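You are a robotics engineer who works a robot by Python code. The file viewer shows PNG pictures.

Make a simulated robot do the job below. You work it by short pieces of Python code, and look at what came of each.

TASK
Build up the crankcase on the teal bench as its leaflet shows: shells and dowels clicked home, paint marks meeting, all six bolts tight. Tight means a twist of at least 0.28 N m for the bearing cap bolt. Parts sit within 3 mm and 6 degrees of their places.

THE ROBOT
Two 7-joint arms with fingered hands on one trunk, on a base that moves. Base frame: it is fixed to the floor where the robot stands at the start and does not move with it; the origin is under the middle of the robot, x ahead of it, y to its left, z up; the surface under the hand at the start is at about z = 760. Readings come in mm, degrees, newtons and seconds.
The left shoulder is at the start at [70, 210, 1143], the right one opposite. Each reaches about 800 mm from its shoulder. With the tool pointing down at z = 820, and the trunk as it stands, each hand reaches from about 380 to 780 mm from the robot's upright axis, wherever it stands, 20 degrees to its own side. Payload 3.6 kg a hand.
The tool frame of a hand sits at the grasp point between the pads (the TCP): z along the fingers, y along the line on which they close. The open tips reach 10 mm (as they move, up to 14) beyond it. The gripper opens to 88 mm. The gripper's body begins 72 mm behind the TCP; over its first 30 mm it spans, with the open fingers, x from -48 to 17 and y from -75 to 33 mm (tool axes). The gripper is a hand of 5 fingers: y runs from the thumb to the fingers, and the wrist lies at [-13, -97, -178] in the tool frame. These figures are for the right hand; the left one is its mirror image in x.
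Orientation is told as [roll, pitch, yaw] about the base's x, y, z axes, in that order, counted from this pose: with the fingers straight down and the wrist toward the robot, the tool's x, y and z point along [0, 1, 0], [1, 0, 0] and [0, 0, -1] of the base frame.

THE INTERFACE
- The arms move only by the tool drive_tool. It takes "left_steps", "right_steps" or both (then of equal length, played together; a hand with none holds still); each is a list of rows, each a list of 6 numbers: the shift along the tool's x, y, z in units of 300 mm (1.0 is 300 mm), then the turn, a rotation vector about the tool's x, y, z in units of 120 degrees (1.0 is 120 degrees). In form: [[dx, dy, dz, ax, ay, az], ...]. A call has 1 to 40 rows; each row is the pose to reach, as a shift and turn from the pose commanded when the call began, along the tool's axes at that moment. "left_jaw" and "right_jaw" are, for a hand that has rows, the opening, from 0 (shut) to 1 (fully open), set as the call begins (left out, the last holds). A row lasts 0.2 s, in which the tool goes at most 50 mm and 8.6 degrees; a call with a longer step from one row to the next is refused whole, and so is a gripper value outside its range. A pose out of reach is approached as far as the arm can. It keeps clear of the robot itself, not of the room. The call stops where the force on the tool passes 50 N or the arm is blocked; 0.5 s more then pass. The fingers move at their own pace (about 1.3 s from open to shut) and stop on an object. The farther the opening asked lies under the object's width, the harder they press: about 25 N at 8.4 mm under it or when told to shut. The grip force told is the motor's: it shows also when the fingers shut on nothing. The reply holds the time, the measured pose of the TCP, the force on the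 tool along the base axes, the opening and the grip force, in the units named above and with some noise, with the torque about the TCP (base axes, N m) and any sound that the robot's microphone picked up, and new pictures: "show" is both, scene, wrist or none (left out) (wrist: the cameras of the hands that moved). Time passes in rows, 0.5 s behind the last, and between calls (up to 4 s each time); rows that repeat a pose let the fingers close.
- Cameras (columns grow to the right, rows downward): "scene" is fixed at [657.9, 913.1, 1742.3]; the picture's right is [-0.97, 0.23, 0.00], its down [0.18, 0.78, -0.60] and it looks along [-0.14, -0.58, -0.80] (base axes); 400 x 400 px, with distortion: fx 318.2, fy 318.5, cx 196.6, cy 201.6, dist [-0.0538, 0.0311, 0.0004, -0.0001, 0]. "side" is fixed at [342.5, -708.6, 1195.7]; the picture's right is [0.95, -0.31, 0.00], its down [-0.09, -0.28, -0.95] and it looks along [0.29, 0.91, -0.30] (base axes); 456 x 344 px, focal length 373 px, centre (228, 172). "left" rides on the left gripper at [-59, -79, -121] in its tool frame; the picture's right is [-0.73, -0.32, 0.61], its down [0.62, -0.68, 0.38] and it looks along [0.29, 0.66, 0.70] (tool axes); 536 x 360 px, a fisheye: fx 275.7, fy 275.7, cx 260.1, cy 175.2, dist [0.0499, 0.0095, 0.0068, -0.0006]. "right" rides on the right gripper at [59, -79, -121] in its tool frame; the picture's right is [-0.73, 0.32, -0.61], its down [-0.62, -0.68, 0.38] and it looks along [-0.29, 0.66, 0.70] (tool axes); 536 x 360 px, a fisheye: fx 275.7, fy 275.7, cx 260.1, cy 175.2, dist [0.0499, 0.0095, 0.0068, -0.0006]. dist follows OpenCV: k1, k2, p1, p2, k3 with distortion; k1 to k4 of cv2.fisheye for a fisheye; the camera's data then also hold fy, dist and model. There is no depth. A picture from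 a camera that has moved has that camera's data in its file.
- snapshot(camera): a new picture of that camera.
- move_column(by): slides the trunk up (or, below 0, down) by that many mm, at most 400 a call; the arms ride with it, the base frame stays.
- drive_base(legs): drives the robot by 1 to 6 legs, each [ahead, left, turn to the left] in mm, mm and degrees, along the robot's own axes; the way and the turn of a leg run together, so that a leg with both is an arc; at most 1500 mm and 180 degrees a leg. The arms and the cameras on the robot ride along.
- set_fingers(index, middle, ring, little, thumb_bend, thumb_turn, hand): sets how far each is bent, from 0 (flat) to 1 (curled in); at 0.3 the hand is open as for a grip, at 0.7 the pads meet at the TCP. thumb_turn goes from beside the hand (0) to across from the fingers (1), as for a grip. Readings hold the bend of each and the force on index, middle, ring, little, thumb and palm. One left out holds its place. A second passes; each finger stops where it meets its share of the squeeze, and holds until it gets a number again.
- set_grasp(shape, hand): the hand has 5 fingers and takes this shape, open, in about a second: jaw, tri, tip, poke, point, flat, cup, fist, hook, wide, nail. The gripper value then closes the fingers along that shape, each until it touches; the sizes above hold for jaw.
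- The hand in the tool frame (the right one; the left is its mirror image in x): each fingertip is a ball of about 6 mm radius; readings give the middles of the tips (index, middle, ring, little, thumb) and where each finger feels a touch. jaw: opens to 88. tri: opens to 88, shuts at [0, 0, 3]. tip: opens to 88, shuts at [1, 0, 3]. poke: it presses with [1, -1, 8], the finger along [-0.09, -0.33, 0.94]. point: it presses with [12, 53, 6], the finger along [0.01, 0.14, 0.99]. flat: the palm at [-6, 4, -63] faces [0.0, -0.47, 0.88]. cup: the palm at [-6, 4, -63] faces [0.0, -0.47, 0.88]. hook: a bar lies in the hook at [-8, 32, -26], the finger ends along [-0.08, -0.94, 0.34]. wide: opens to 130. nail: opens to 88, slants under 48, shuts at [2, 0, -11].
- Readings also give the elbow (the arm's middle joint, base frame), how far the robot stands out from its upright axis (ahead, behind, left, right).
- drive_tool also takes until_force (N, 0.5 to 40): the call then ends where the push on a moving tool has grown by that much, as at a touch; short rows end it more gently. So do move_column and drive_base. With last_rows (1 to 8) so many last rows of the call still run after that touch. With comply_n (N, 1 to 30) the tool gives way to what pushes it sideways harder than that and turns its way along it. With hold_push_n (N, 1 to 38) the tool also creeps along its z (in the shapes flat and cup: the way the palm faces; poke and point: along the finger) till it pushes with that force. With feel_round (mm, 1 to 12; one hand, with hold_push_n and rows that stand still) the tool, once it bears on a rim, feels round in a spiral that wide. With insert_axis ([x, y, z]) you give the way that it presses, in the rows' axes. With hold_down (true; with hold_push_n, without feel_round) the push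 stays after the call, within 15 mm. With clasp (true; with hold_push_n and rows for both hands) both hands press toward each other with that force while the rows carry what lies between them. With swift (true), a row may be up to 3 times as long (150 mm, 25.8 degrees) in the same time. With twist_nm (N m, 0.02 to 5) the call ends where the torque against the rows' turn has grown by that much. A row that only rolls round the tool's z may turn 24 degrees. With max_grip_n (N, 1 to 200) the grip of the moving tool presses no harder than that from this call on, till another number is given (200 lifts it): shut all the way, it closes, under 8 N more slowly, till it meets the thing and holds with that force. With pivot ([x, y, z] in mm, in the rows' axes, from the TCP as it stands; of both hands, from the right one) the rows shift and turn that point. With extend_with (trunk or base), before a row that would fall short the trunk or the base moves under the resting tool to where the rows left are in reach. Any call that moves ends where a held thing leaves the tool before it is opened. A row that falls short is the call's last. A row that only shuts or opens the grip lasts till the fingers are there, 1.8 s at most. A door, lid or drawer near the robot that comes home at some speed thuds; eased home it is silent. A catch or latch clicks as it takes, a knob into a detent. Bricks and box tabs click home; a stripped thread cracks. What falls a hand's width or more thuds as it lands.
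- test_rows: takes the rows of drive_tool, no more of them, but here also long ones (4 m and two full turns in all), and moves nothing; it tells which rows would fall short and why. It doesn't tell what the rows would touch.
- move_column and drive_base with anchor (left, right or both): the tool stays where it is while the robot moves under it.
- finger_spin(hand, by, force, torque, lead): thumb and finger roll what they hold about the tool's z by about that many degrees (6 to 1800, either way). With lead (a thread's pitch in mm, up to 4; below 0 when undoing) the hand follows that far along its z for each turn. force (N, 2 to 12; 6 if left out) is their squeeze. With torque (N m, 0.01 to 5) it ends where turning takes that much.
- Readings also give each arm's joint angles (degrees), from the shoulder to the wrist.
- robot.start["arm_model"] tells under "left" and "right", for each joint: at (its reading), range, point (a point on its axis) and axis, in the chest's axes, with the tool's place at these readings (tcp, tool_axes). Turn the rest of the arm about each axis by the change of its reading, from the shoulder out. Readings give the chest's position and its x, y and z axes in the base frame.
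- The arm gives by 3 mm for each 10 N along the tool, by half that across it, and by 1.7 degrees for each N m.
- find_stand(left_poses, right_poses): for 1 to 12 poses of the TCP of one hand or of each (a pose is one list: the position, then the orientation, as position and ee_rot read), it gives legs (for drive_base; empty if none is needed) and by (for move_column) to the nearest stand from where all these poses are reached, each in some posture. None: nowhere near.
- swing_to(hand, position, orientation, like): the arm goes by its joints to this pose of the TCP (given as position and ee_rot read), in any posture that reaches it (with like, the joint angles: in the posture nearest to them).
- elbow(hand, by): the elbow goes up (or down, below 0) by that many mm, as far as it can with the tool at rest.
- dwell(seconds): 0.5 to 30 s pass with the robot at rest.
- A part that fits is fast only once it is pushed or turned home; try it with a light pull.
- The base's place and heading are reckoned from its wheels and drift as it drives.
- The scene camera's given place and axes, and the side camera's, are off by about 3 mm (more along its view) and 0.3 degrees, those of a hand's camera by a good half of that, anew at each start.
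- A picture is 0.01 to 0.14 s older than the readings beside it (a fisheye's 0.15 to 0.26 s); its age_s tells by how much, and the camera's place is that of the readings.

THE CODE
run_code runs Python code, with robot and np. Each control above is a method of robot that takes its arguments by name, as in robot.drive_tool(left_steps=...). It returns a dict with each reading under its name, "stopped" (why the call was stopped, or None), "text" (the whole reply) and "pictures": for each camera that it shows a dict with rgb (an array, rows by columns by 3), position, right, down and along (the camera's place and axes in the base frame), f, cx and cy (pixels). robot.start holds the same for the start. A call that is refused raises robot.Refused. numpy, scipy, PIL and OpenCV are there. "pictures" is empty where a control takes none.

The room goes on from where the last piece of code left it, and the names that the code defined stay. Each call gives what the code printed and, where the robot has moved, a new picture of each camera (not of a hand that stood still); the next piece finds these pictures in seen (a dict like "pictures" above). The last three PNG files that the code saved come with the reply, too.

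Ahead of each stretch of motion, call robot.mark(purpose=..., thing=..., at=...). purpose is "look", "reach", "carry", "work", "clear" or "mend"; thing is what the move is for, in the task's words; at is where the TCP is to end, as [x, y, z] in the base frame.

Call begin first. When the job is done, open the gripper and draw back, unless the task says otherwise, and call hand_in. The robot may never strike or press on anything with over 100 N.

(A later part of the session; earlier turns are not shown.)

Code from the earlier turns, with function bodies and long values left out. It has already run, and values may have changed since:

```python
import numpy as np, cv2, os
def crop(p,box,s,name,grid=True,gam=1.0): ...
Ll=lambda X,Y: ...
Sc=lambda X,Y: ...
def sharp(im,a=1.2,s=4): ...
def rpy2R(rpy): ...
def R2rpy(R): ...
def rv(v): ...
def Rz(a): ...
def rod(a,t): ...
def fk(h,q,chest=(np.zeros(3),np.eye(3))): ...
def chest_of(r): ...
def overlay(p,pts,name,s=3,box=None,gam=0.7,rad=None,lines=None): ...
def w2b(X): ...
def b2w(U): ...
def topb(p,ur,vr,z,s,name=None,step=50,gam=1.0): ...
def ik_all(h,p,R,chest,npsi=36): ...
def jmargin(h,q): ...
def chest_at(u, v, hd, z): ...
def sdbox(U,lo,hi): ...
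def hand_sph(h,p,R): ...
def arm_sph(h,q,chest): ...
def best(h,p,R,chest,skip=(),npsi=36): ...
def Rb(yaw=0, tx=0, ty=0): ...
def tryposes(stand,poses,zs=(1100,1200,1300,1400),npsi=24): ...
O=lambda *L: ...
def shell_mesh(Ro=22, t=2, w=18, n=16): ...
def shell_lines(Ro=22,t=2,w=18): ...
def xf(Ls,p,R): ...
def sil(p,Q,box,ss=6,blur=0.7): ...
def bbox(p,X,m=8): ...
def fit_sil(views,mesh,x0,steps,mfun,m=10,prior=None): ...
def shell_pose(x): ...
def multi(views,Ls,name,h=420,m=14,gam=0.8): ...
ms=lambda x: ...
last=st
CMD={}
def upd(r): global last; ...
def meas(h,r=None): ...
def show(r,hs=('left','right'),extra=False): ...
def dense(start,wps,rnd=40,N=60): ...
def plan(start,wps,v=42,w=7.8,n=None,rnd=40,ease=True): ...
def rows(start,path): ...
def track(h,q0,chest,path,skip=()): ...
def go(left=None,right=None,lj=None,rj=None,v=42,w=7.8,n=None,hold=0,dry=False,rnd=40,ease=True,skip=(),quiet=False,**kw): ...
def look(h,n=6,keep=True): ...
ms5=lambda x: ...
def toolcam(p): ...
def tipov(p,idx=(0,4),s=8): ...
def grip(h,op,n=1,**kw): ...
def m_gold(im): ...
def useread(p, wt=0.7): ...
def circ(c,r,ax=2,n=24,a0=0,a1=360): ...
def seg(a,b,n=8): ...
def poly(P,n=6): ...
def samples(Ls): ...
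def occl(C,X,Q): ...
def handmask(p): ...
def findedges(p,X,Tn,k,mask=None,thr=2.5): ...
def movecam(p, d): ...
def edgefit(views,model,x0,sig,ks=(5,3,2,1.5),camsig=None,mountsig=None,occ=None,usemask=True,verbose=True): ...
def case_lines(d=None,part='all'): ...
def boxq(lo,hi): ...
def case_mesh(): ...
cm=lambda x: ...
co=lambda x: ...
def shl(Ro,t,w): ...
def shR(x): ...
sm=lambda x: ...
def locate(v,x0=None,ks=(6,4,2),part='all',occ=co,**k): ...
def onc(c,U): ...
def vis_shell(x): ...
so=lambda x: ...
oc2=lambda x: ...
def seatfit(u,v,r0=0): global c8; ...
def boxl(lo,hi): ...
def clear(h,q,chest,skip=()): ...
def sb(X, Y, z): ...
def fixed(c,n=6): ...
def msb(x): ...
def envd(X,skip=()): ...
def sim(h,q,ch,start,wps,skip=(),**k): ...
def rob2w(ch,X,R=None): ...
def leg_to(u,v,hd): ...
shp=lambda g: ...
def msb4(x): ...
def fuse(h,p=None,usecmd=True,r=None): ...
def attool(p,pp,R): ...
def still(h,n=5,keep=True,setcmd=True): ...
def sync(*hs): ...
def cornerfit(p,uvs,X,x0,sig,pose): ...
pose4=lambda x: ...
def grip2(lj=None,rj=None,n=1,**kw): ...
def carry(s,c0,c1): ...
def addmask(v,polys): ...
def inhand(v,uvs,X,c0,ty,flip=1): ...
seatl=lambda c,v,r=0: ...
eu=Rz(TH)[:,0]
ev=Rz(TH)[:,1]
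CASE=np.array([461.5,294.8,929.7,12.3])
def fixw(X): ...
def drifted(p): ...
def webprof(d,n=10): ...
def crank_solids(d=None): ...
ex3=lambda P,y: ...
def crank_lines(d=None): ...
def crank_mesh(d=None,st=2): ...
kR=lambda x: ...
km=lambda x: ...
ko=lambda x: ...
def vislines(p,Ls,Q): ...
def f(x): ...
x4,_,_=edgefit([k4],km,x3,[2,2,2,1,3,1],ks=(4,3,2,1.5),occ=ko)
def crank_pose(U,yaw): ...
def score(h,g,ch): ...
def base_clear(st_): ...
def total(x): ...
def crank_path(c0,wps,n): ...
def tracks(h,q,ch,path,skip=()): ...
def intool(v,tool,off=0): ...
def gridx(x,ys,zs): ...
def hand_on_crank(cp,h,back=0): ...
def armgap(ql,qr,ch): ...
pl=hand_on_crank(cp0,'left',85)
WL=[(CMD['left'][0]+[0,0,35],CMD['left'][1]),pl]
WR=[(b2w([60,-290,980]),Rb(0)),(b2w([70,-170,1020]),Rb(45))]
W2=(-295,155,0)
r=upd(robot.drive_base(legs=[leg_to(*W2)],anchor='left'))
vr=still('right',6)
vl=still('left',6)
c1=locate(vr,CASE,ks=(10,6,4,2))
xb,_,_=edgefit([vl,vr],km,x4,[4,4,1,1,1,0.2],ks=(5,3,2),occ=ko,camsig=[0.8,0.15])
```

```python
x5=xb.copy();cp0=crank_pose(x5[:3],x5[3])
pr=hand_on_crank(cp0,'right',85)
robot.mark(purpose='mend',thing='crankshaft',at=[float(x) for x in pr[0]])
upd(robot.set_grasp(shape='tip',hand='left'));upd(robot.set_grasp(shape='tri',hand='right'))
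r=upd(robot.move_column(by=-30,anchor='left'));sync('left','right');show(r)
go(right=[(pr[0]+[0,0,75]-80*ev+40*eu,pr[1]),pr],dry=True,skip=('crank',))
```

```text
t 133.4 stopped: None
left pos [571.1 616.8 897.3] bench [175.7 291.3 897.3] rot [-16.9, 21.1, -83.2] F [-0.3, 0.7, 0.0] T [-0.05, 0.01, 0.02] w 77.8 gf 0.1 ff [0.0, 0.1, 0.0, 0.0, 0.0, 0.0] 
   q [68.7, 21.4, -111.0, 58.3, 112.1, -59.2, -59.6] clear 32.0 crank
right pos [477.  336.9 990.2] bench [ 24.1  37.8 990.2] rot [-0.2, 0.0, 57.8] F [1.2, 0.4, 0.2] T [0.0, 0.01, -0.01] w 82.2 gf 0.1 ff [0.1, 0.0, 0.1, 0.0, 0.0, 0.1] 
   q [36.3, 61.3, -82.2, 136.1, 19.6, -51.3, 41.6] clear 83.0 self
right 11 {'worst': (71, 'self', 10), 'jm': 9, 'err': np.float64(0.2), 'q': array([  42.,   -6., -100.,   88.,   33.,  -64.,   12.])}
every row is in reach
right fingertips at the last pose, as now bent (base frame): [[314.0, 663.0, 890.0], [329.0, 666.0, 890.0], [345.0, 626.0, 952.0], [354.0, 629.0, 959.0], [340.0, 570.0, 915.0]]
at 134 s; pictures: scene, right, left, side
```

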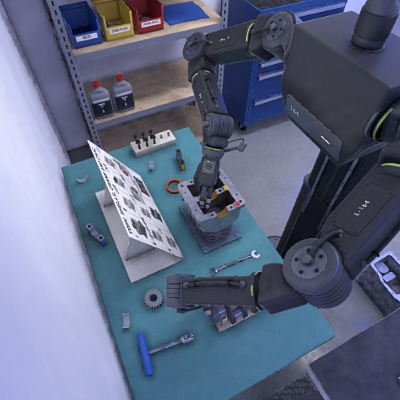

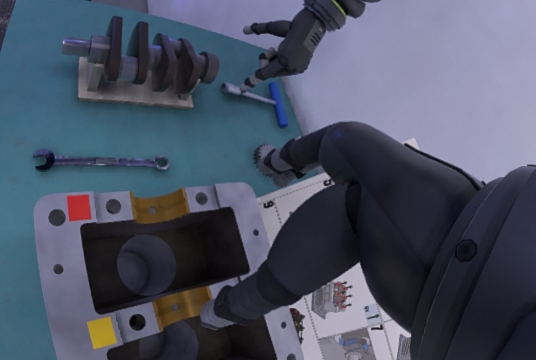

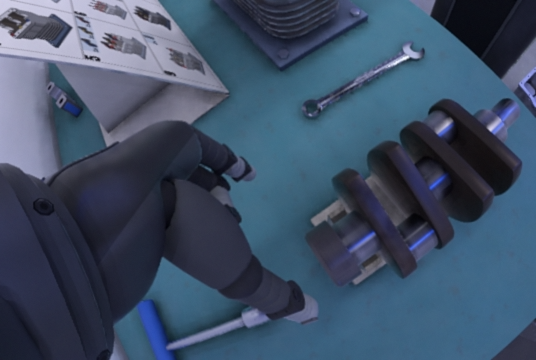

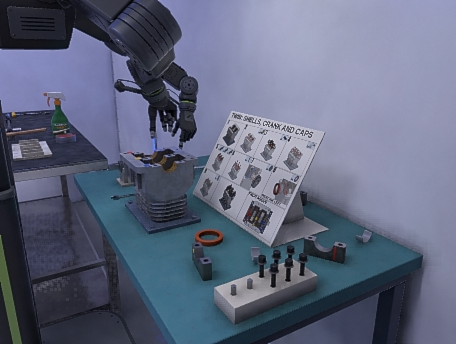

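```python
pr5=hand_on_crank(cp0,'right',50);pl5=hand_on_crank(cp0,'left',50)
robot.mark(purpose='reach',thing='crankshaft',at=[float(x) for x in hand_on_crank(cp0,'right')[0]])
go(left=[pl5],right=[(pr[0]+[0,0,75]-80*ev+40*eu,pr[1]),pr,pr5],rj=0.55,lj=0.85,quiet=True)
vr=still('right',6); vl=still('left',6);show(last,extra=True)
overlay(vr,None,'a.png',2.2,lines=vislines(vr,km(x5),ko(x5)))
overlay(vl,None,'b.png',2.2,lines=vislines(vl,km(x5),ko(x5)))
```

```text
t 139.2 stopped: None
left pos [560.5 629.6 864.2] bench [168.1 306.  864.2] rot [-17.0, 20.9, -83.6] F [1.0, -1.0, -1.1] T [0.0, 0.03, -0.01] w 75.1 gf 0.2 ff [0.0, 0.0, 0.0, 0.0, 0.0, 0.0] 
   q [64.7, 20.7, -110.1, 53.2, 112.0, -58.4, -64.4] clear -2.0 crank
   tips [[-0.3, 43.1, 2.9], [7.5, -2.5, -38.8], [20.5, -5.9, -45.8], [29.5, -6.8, -51.5], [0.3, -43.7, 2.8]] bend [0.36, 0.93, 0.95, 0.96, 0.35, 0.99]
right pos [335.1 610.2 871.9] bench [-56.3 335.1 871.9] rot [-5.1, 14.1, 101.5] F [-0.9, -0.1, 0.4] T [0.0, 0.0, -0.03] w 48.7 gf 0.1 ff [0.0, 0.0, 0.0, 0.0, 0.0, 0.1] 
   q [32.3, -4.0, -93.4, 84.0, 26.6, -63.8, 2.3] clear 4.0 crank
   tips [[6.2, 29.5, 3.8], [-7.7, 29.2, 2.8], [-21.0, -5.9, -45.5], [-30.4, -7.2, -51.8], [0.3, -30.7, 3.0]] bend [0.48, 0.48, 0.95, 0.96, 0.48, 1.0]
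   left_mean force : [0.08, -0.46, -0.2]
   right_mean force : [-0.1, -0.19, 0.03]
   _dw : True
at 139 s; pictures: scene, right, left, side, a.png, b.png
```

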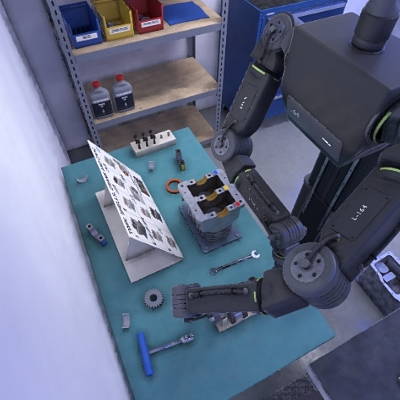

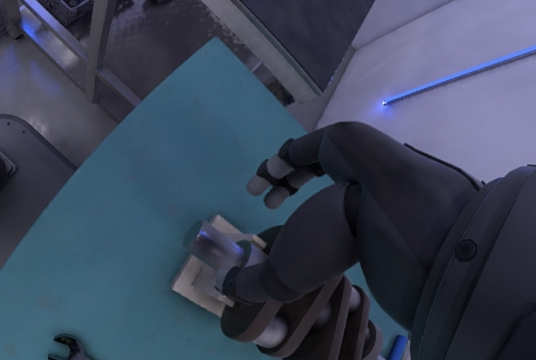

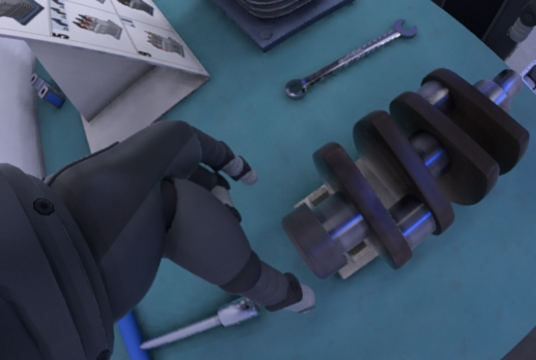

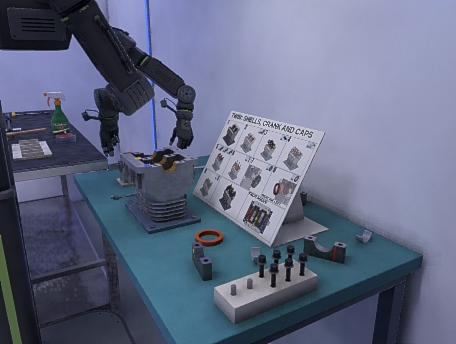

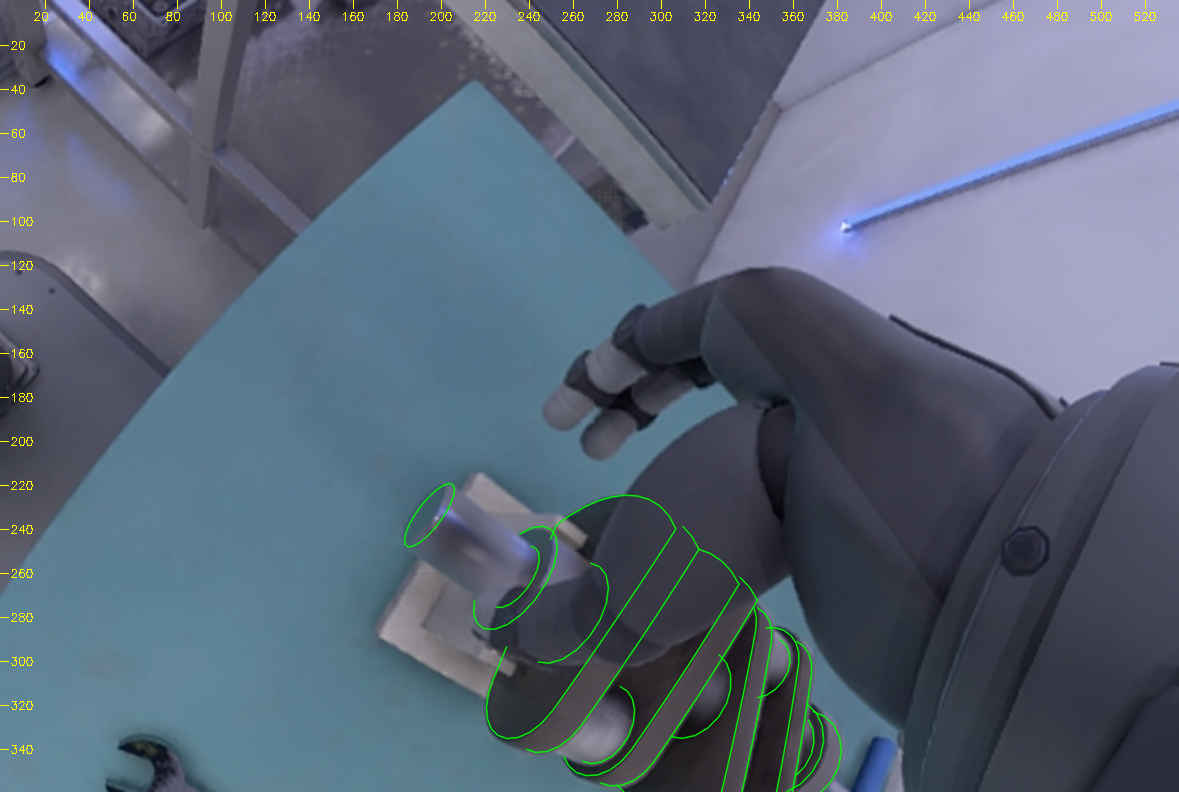

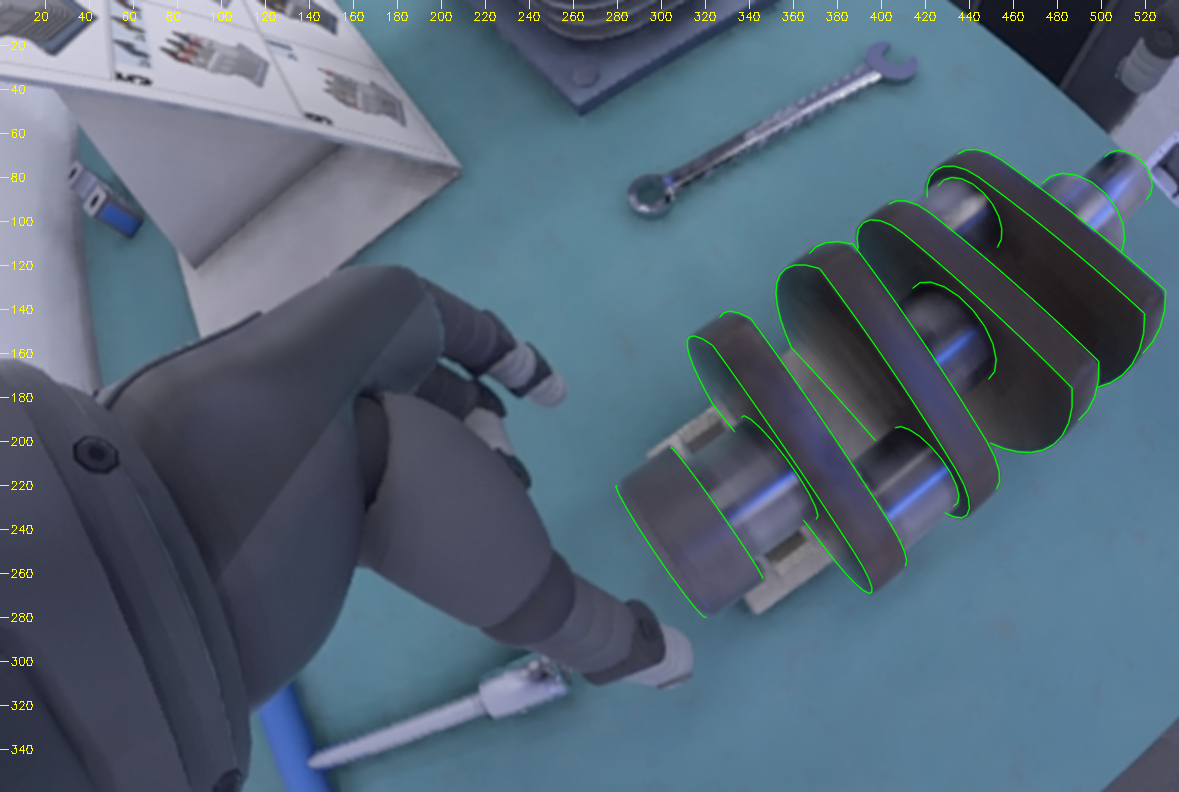

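```python
xl,_,_=edgefit([vl],km,x5,[3,3,1,.3,.5,0.1],ks=(4,2),occ=ko)
addmask(vr,[[(222,270),(245,262),(285,215),(340,180),(360,260),(290,305),(225,300)]])
xr,_,_=edgefit([vr],km,x5,[3,3,.7,.2,.5,0.1],ks=(4,3,2),occ=ko)
overlay(vr,None,'a.png',5,box=(160,190,380,360),lines=vislines(vr,km(xr),ko(xr)))
for h in ('left','right'):
    p,R=hand_on_crank(cp0,h)
    f=lambda t:cp0[1].T@(p+R@np.array(t,float)-cp0[0])
    print(h,[f(t).round(1) for t in last[h+'_fingertips']])
```

```text
fit [ 5.7000e+01  3.2305e+02  8.2593e+02 -8.9370e+01 -1.0500e+00  7.0000e-02] sd [0.1  0.1  0.17 0.09 0.28 0.08] [(260, 0.23)]
fit [ 5.5890e+01  3.2203e+02  8.2832e+02 -8.9270e+01 -6.0000e-01  8.0000e-02] sd [0.28 0.19 0.26 0.13 0.28 0.09] [(165, 0.34)]
left [array([ 38.5,  94.3, -24.1]), array([ 11.8, 117.1,  27.3]), array([ 11.3, 131.8,  31.2]), array([ 12.6, 142. ,  34.1]), array([-42. , 103.8,   7.1])]
right [array([ -27.8, -113.9,  -14.9]), array([ -27.8, -100.2,  -12.7]), array([ -5.4, -91.7,  43.6]), array([ -5.7, -82.9,  50.8]), array([  30.4, -109.4,    0.8])]
at 139 s; pictures: a.png
```

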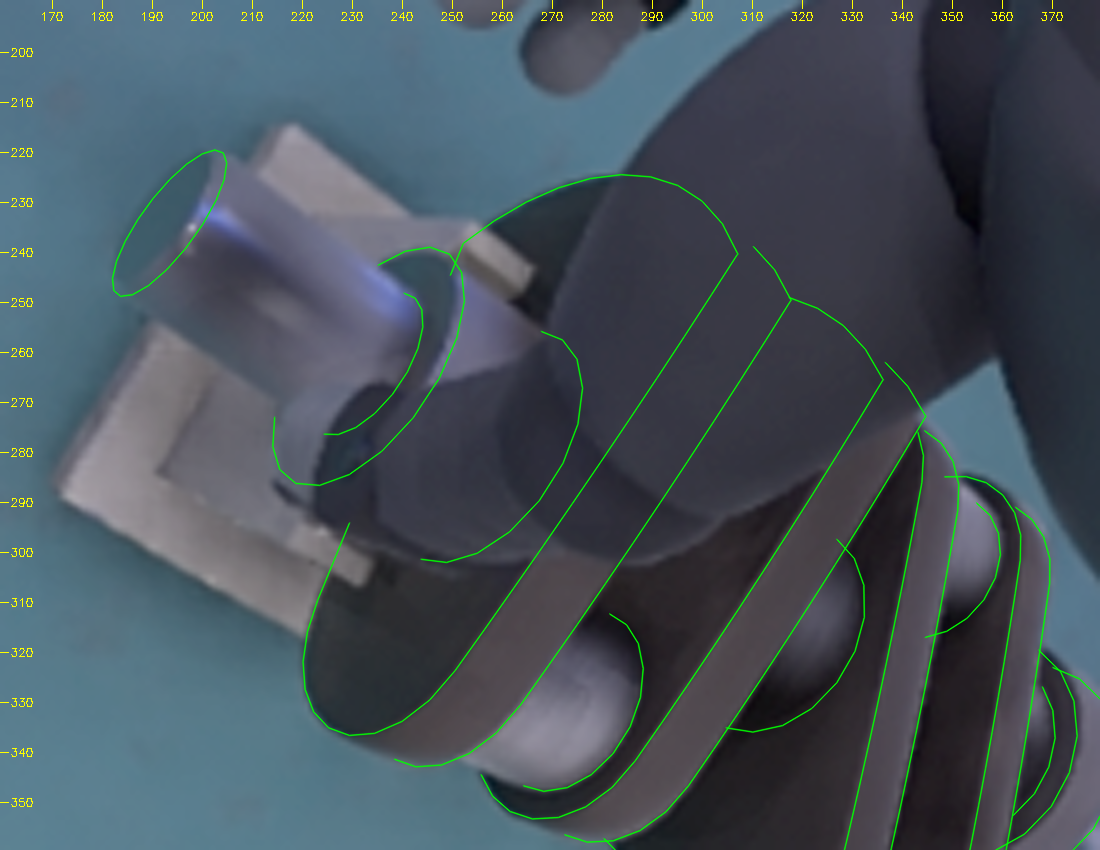

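```python
cL=crank_pose([57.0,323.4,826.0],-89.45);cR=crank_pose([56.0,322.7,827.0],-89.4)
gl=hand_on_crank(cL,'left');gr=hand_on_crank(cR,'right')
go(left=[hand_on_crank(cL,'left',25)],right=[hand_on_crank(cR,'right',25)],quiet=True) if False else None
r=go(left=[gl],right=[gr],v=14,until_force=6,quiet=True)
vr=still('right',6); vl=still('left',6);show(last,extra=True);print(r['stopped'])
overlay(vr,None,'a.png',2.2,lines=vislines(vr,km(xr),ko(xr)))
overlay(vl,None,'b.png',2.2,lines=vislines(vl,km(xl),ko(xl)))
```

```text
t 142.3 stopped: None
left pos [545.5 645.4 818.8] bench [156.8 324.7 818.8] rot [-16.9, 20.9, -83.7] F [0.0, -0.6, 1.0] T [0.01, 0.0, 0.0] w 75.1 gf 0.0 ff [0.1, 0.1, 0.0, 0.0, 0.0, 0.0] 
   q [58.0, 18.4, -107.9, 43.5, 112.2, -57.3, -72.0] clear -21.0 crank
   tips [[-0.3, 43.1, 2.9], [7.5, -2.5, -38.8], [20.5, -5.9, -45.8], [29.5, -6.8, -51.5], [0.3, -43.7, 2.8]] bend [0.36, 0.93, 0.95, 0.96, 0.35, 0.99]
right pos [341.5 598.1 822.7] bench [-52.6 321.9 822.7] rot [-5.0, 14.1, 101.5] F [0.3, 0.9, 0.5] T [0.0, -0.02, -0.03] w 48.7 gf 0.1 ff [0.0, 0.1, 0.0, 0.0, 0.0, 0.0] 
   q [27.8, -3.1, -92.0, 76.2, 24.4, -56.5, -2.9] clear -38.0 crank
   tips [[6.2, 29.5, 3.8], [-7.7, 29.2, 2.8], [-21.0, -5.9, -45.5], [-30.4, -7.2, -51.8], [0.3, -30.7, 3.0]] bend [0.48, 0.48, 0.95, 0.96, 0.48, 1.0]
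   left_mean force : [0.3, 0.13, 0.11]
   right_mean force : [-0.39, -0.01, -0.17]
   _dw : True
None
at 142 s; pictures: scene, right, left, side, a.png, b.png
```

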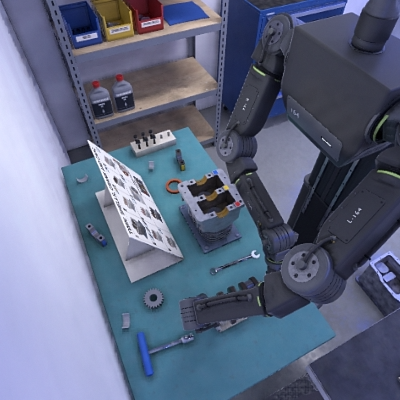

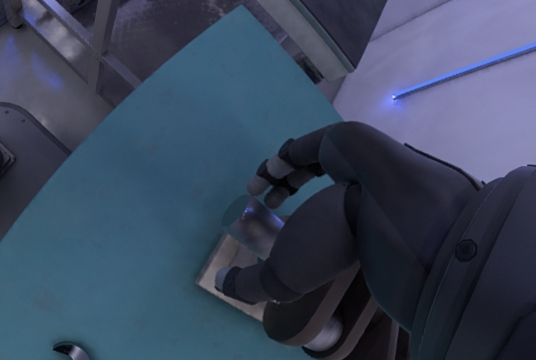

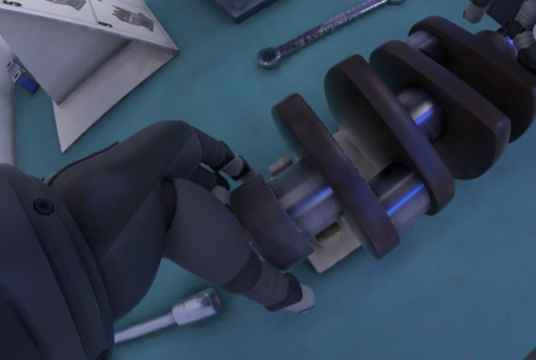

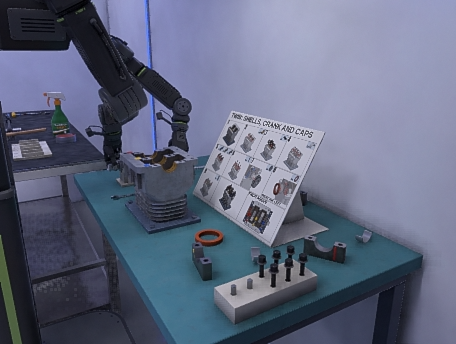

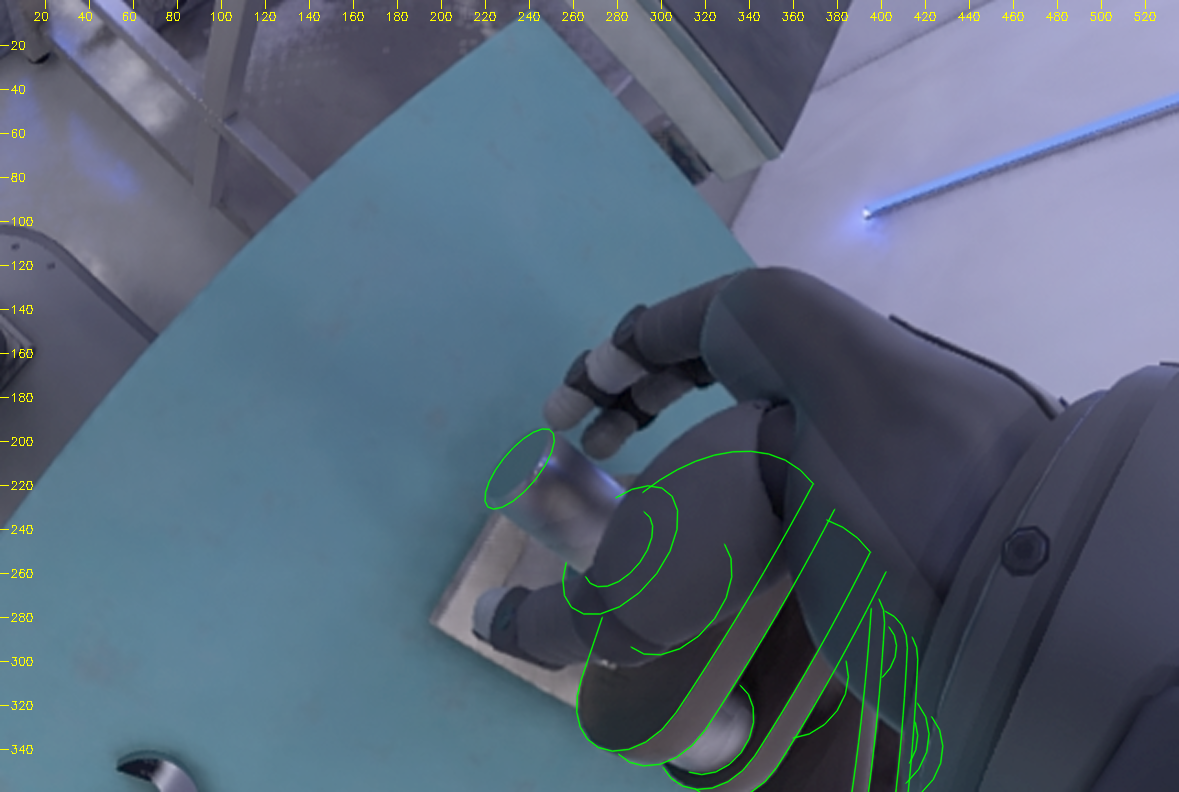

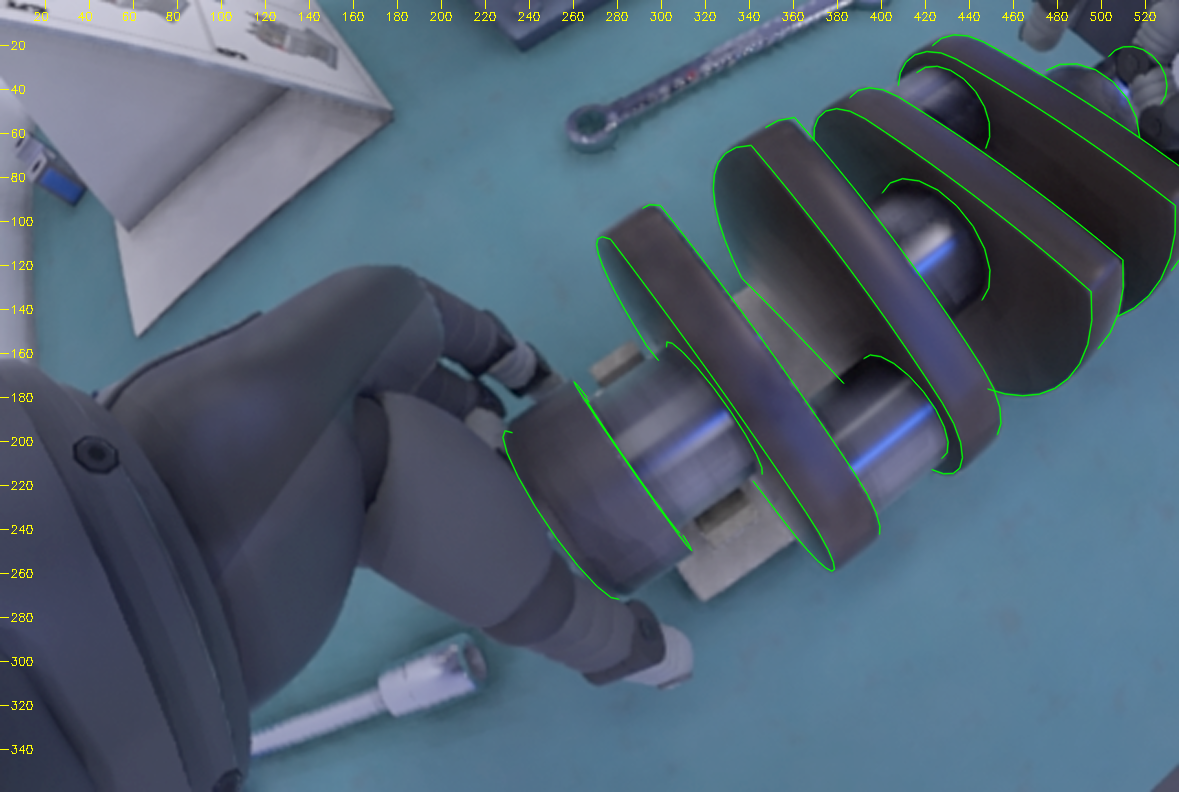

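```python
r=grip2(0.0,0.0,n=1,max_grip_n=200)
print(r['text'])
```

```text
t 144.6 stopped: None
left pos [545.5 648.5 816.2] bench [157.4 327.7 816.2] rot [-17.0, 21.0, -83.5] F [-0.5, 3.0, -0.3] T [0.01, 0.01, 0.03] w 36.5 gf 25.0 ff [24.3, 0.0, 0.1, 0.0, 24.2, 0.0] 
   q [58.0, 18.6, -108.1, 43.7, 112.1, -57.0, -71.8] clear -22.0 crank
   tips [[0.7, 24.4, 2.7], [6.7, -3.0, -45.3], [20.9, -5.9, -51.0], [30.4, -6.7, -55.8], [0.8, -27.8, 2.3]] bend [0.53, 0.98, 0.99, 1.0, 0.55, 1.0]
right pos [343.  596.6 817.8] bench [-51.5 320.1 817.8] rot [-5.3, 14.2, 101.9] F [0.5, 0.1, -7.6] T [-0.07, -0.11, 0.1] w 9.2 gf 24.9 ff [12.6, 10.4, 8.4, 0.0, 19.5, 0.1] 
   q [27.7, -2.9, -92.3, 75.9, 24.1, -55.9, -3.2] clear -39.0 crank
   tips [[8.6, 8.3, 2.4], [-5.2, 8.2, 3.4], [-20.9, -4.5, -50.9], [-30.7, -7.0, -56.6], [1.1, -9.9, 1.4]] bend [0.68, 0.67, 0.99, 1.0, 0.64, 1.0]
   left_mean force : [-0.04, 0.61, 0.21]
   left_touch : [[-1.0, 21.7, 0.9], None, None, None, [-0.1, -26.2, -2.3]]
   right_mean force : [0.16, 0.37, -1.36]
   right_touch : [[7.5, 11.1, -4.2], [-3.8, 7.3, 0.3], [-22.9, 7.9, -27.2], None, [-0.5, -8.5, -5.3]]
   left joints allow a turn about the tool's z of : [10.0, -30.0]
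   right joints allow a turn about the tool's z of : [40.0, -40.0]
clock: 144.6
left_position: [545.5, 648.5, 816.2]
left_ee_rot: [-17.0, 21.0, -83.5]
left_force: [-0.5, 3.0, -0.3]
left_mean force: [-0.04, 0.61, 0.21]
left_torque: [0.01, 0.01, 0.03]
left_gripper_width: 36.5
left_finger_force: 25.0
left_shape: tip
left_bend: [0.53, 0.98, 0.99, 1.0, 0.55, 1.0]
left_finger forces: [24.3, 0.0, 0.1, 0.0, 24.2, 0.0]
left_fingertips: [[0.7, 24.4, 2.7], [6.7, -3.0, -45.3], [20.9, -5.9, -51.0], [30.4, -6.7, -55.8], [0.8, -27.8, 2.3]]
left_touch: [[-1.0, 21.7, 0.9], -, -, -, [-0.1, -26.2, -2.3]]
left_joint angles: [58.0, 18.6, -108.1, 43.7, 112.1, -57.0, -71.8]
left_elbow: [385.6, 725.1, 1201.5]
right_position: [343.0, 596.6, 817.8]
right_ee_rot: [-5.3, 14.2, 101.9]
right_force: [0.5, 0.1, -7.6]
right_mean force: [0.16, 0.37, -1.36]
right_torque: [-0.07, -0.11, 0.1]
right_gripper_width: 9.2
right_finger_force: 24.9
right_shape: tri
right_bend: [0.68, 0.67, 0.99, 1.0, 0.64, 1.0]
right_finger forces: [12.6, 10.4, 8.4, 0.0, 19.5, 0.1]
right_fingertips: [[8.6, 8.3, 2.4], [-5.2, 8.2, 3.4], [-20.9, -4.5, -50.9], [-30.7, -7.0, -56.6], [1.1, -9.9, 1.4]]
right_touch: [[7.5, 11.1, -4.2], [-3.8, 7.3, 0.3], [-22.9, 7.9, -27.2], -, [-0.5, -8.5, -5.3]]
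right_joint angles: [27.7, -2.9, -92.3, 75.9, 24.1, -55.9, -3.2]
right_elbow: [381.3, 265.6, 1095.5]
left joints allow a turn about the tool's z of: [10.0, -30.0]
right joints allow a turn about the tool's z of: [40.0, -40.0]
trunk travel left (down, up): [-904.0, 36.0]
robot x, y, heading: [136.8, 381.7, 12.7]
stands out: [576.0, 267.0, 356.0, 267.0]
chest position: [139.9, 383.7, 1368.8]
chest axes: [[0.9757, 0.219, -0.0039], [-0.219, 0.9757, -0.0021], [0.0034, 0.0029, 1.0]]
at 145 s; pictures: scene, right, left, side
```

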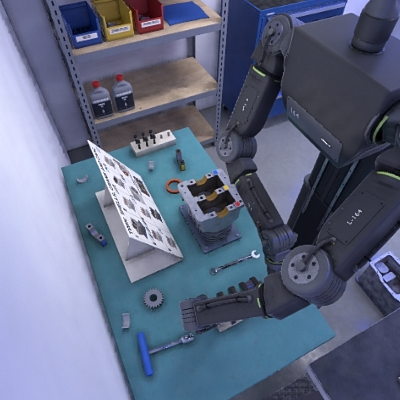

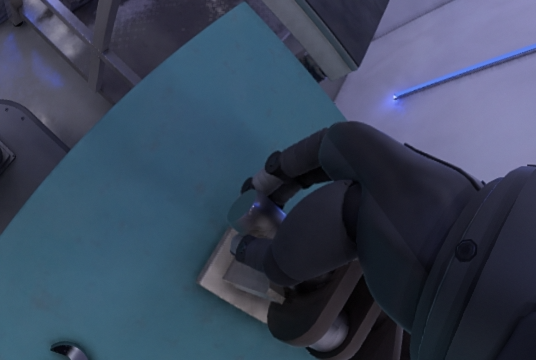

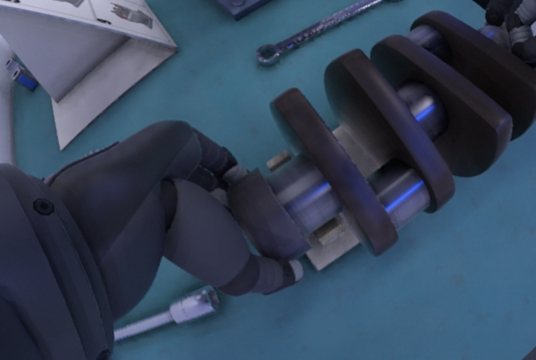

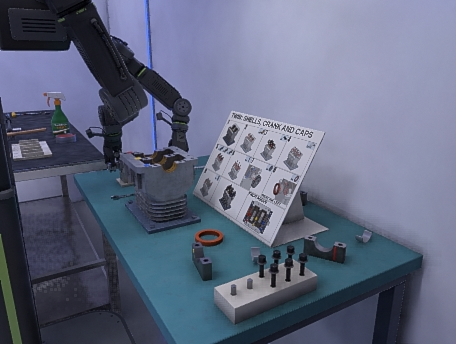

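```python
robot.mark(purpose='carry',thing='crankshaft',at=[float(x) for x in hand_on_crank(crank_pose([0,0,930],0),'left')[0]])
sync('left','right')
r=go(left=[(CMD['left'][0]+[0,0,24],CMD['left'][1])],right=[(CMD['right'][0]+[0,0,27],CMD['right'][1])],v=7,quiet=True)
print(r['stopped'],r['left_force'],r['right_force'])
vr=still('right',6); vl=still('left',6);show(last,extra=True)
xl2,_,_=edgefit([vl],km,xl+[0,0,20,0,0,0],[4,4,6,1,5,2],ks=(10,6,4,2),occ=ko)
overlay(vl,None,'b.png',2.2,lines=vislines(vl,km(xl2),ko(xl2)))
overlay(vr,None,'a.png',2.2,lines=vislines(vr,km(xl2),ko(xl2)))
```

```text
None [4.5, 0.3, -19.0] [-3.1, 0.5, -12.0]
t 146.9 stopped: None
left pos [545.8 645.3 843. ] bench [157.  324.5 843. ] rot [-17.4, 21.4, -83.5] F [2.6, -0.4, -17.2] T [0.09, 0.07, 0.04] w 35.7 gf 25.4 ff [29.6, 1.0, 0.0, 0.0, 21.8, 0.0] 
   q [61.7, 22.3, -109.0, 52.7, 110.1, -57.3, -65.9] clear -21.0 crank
   tips [[0.0, 26.9, 3.8], [7.1, -2.2, -49.4], [21.1, -4.5, -55.2], [31.2, -5.3, -58.4], [2.0, -25.2, 2.0]] bend [0.5, 1.0, 1.0, 1.0, 0.6, 1.0]
right pos [340.8 599.  850.5] bench [-53.1 322.9 850.5] rot [-5.3, 14.2, 102.0] F [-3.1, 1.0, -13.0] T [-0.09, -0.14, 0.16] w 8.3 gf 25.3 ff [11.7, 11.0, 9.4, 0.0, 20.0, 0.1] 
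   q [27.9, -1.8, -90.3, 82.7, 23.7, -61.9, -2.9] clear -15.0 crank
   tips [[10.0, 6.5, 3.2], [-12.3, 5.9, 2.0], [-21.1, -3.2, -54.4], [-31.4, -4.9, -59.6], [-1.9, -7.8, 0.2]] bend [0.69, 0.69, 1.0, 1.0, 0.64, 1.0]
   left_mean force : [3.34, -0.62, -17.82]
   left_touch : [[0.3, 26.1, 2.0], [2.7, 19.4, -23.7], None, None, [1.4, -23.4, -1.2]]
   right_mean force : [-3.25, 0.39, -12.53]
   right_touch : [[9.7, 12.0, -11.4], [-13.1, 6.5, -2.0], [-27.2, 9.2, -28.3], None, [-2.1, -8.8, -7.7]]
   _dw : True
fit [ 60.15 323.34 855.83 -91.67  -1.65  -3.16] sd [0.08 0.09 0.12 0.09 0.27 0.11] [(240, 0.3)]
at 147 s; pictures: scene, right, left, side, b.png, a.png
```

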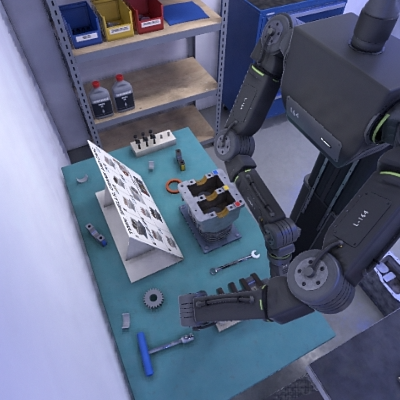

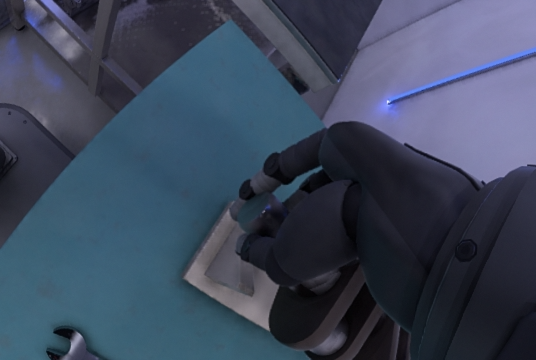

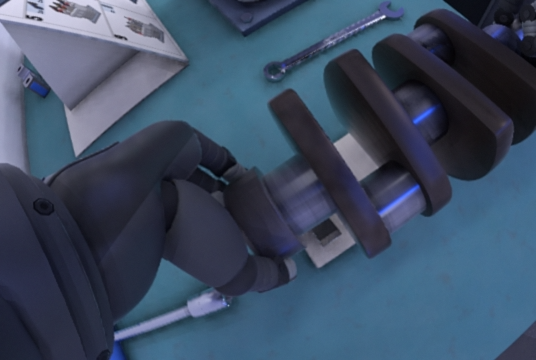

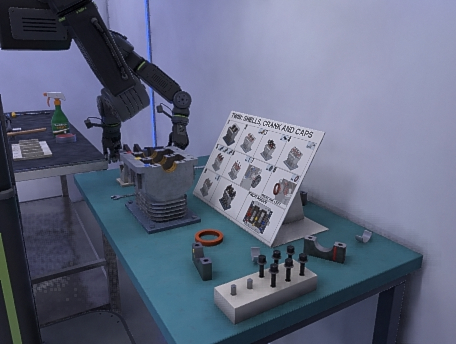

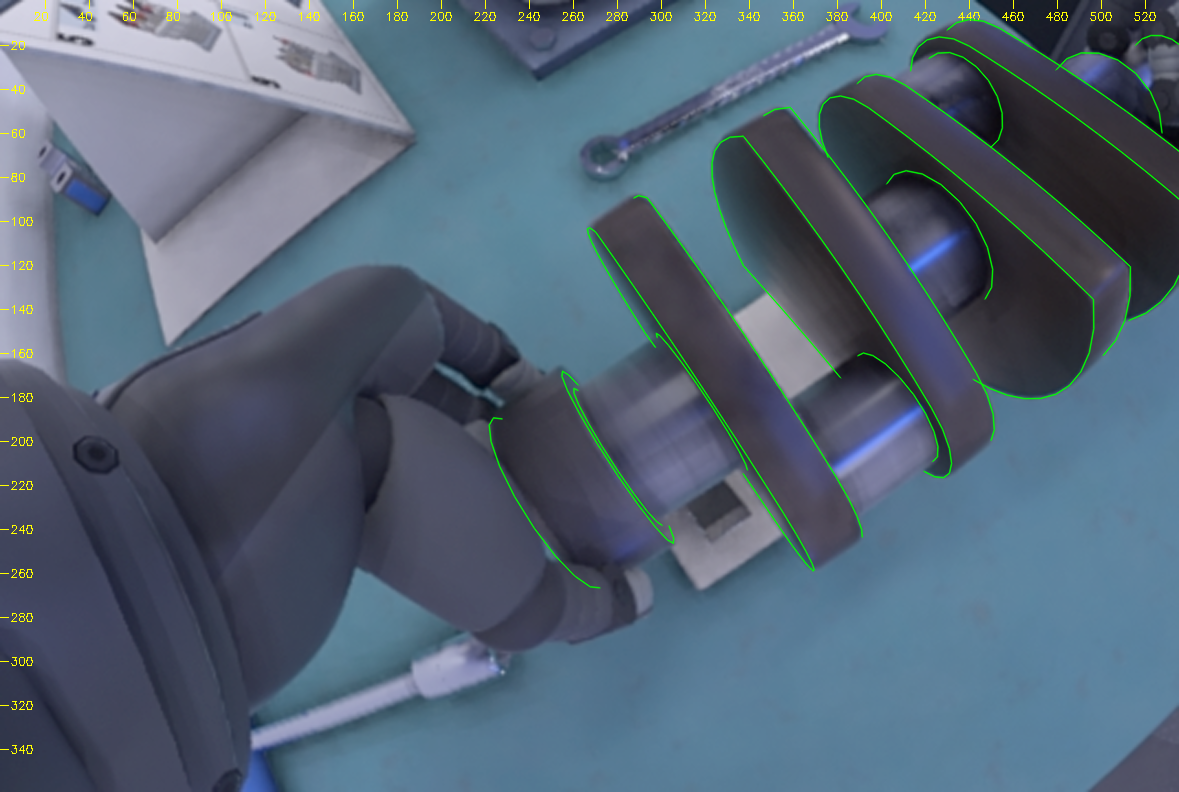

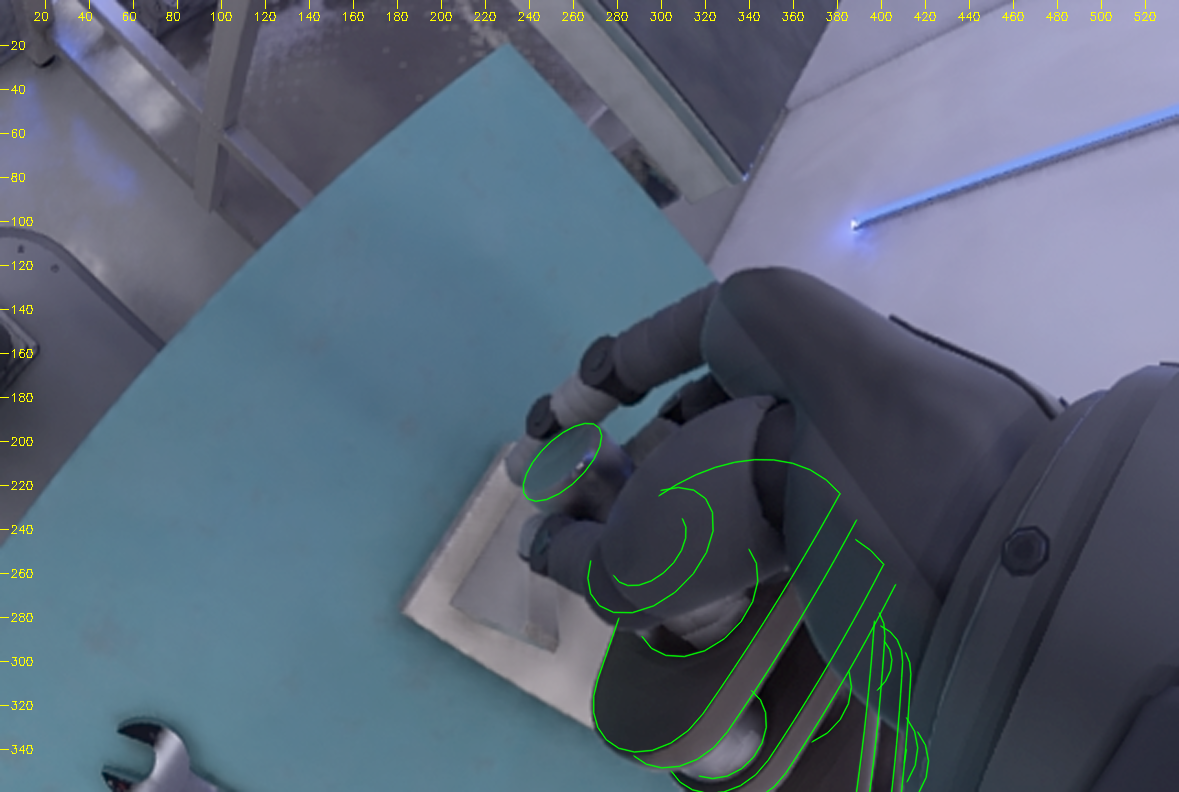

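```python
r=upd(robot.dwell(seconds=1.0));r['_dw']=True
vr=still('right',6,setcmd=False); vl=still('left',6,setcmd=False);show(last,extra=True)
addmask(vr,[[(232,235),(262,232),(285,200),(340,180),(360,260),(290,290),(236,262)]])
xl3,_,_=edgefit([vl],km,xl2,[4,4,6,1,5,2],ks=(4,2),occ=ko)
xr3,_,_=edgefit([vr],km,xl3,[3,3,3,.5,1,.5],ks=(5,3,2),occ=ko)
for h,x,v in (('left',xl3,vl),('right',xr3,vr)):
    p,R=v['fused'];Rk=kR(x);c=b2w(x[:3])
    f=lambda t:(Rk.T@(p+R@np.array(t,float)-c)).round(1)
    print(h,'tips',[f(t) for t in last[h+'_fingertips']],'\n  touch',[f(t) for t in last[h+'_touch'] if t is not None])
crop(vr,(200,120,380,320),5,'a.png',gam=0.55)
crop(vl,(440,0,536,90),9,'b.png',gam=0.55)
```

```text
t 147.9 stopped: None
left pos [546.3 645.3 843.1] bench [157.5 324.4 843.1] rot [-17.4, 21.4, -83.4] F [4.5, -0.3, -17.6] T [0.11, 0.04, 0.1] w 35.8 gf 25.3 ff [29.5, 1.6, 0.0, 0.0, 21.6, 0.0] 
   q [61.7, 22.3, -108.9, 52.6, 110.2, -57.3, -65.9] clear -21.0 crank
   tips [[0.0, 26.9, 3.8], [7.1, -2.2, -49.4], [21.1, -4.5, -55.2], [31.2, -5.3, -58.4], [3.1, -25.6, 1.8]] bend [0.5, 1.0, 1.0, 1.0, 0.6, 1.0]
right pos [341.2 598.9 850.2] bench [-52.8 322.7 850.2] rot [-5.4, 14.2, 102.1] F [-5.0, 0.7, -12.6] T [-0.08, -0.19, 0.18] w 9.7 gf 25.3 ff [13.3, 11.5, 9.4, 0.0, 19.0, 0.0] 
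   q [27.9, -1.8, -90.3, 82.7, 23.8, -61.9, -3.0] clear -15.0 crank
   tips [[4.1, 6.7, 2.6], [-12.2, 6.0, 1.5], [-21.1, -3.2, -54.4], [-31.4, -4.9, -59.6], [-2.7, -7.3, 0.2]] bend [0.7, 0.7, 1.0, 1.0, 0.64, 1.0]
   left_mean force : [4.35, -0.07, -17.6]
   left_touch : [[0.5, 26.5, 1.4], [4.1, 20.2, -25.6], None, None, [3.4, -23.3, -1.5]]
   right_mean force : [-4.62, 0.18, -12.87]
   right_touch : [[4.4, 14.6, -12.1], [-13.7, 8.0, -2.8], [-28.1, 10.1, -28.6], None, [-2.3, -7.9, -9.3]]
   _dw : True
fit [ 60.96 323.71 856.17 -92.08  -1.65  -3.61] sd [0.08 0.09 0.12 0.09 0.27 0.11] [(237, 0.28)]
fit [ 59.84 321.97 858.35 -92.23  -1.34  -3.68] sd [0.85 0.35 0.49 0.34 0.55 0.28] [(66, 0.19)]
left tips [array([ 17.6,  96.5, -20.4]), array([ 11.3, 116.2,  37. ]), array([ 10.7, 131.2,  40.1]), array([ 10.6, 141.7,  41.1]), array([-30. , 101.8,   1.4])] 
  touch [array([ 18.1,  97.5, -18.2]), array([ 22.7, 107.2,   7.6]), array([-26.6, 102.7,   3.3])]
right tips [array([  -1.8, -115.1,  -20.4]), array([ -2.3, -99.2, -16.7]), array([ -6.1, -99.4,  40.5]), array([ -6.1, -90.1,  47.5]), array([  10.9, -108.5,  -13.9])] 
  touch [array([ -12.7, -118. ,   -8.1]), array([ -5.3, -98.5, -12.8]), array([-13.8, -88.5,  13.8]), array([   9.4, -110.5,   -4.7])]
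at 148 s; pictures: scene, side, a.png, b.png
```

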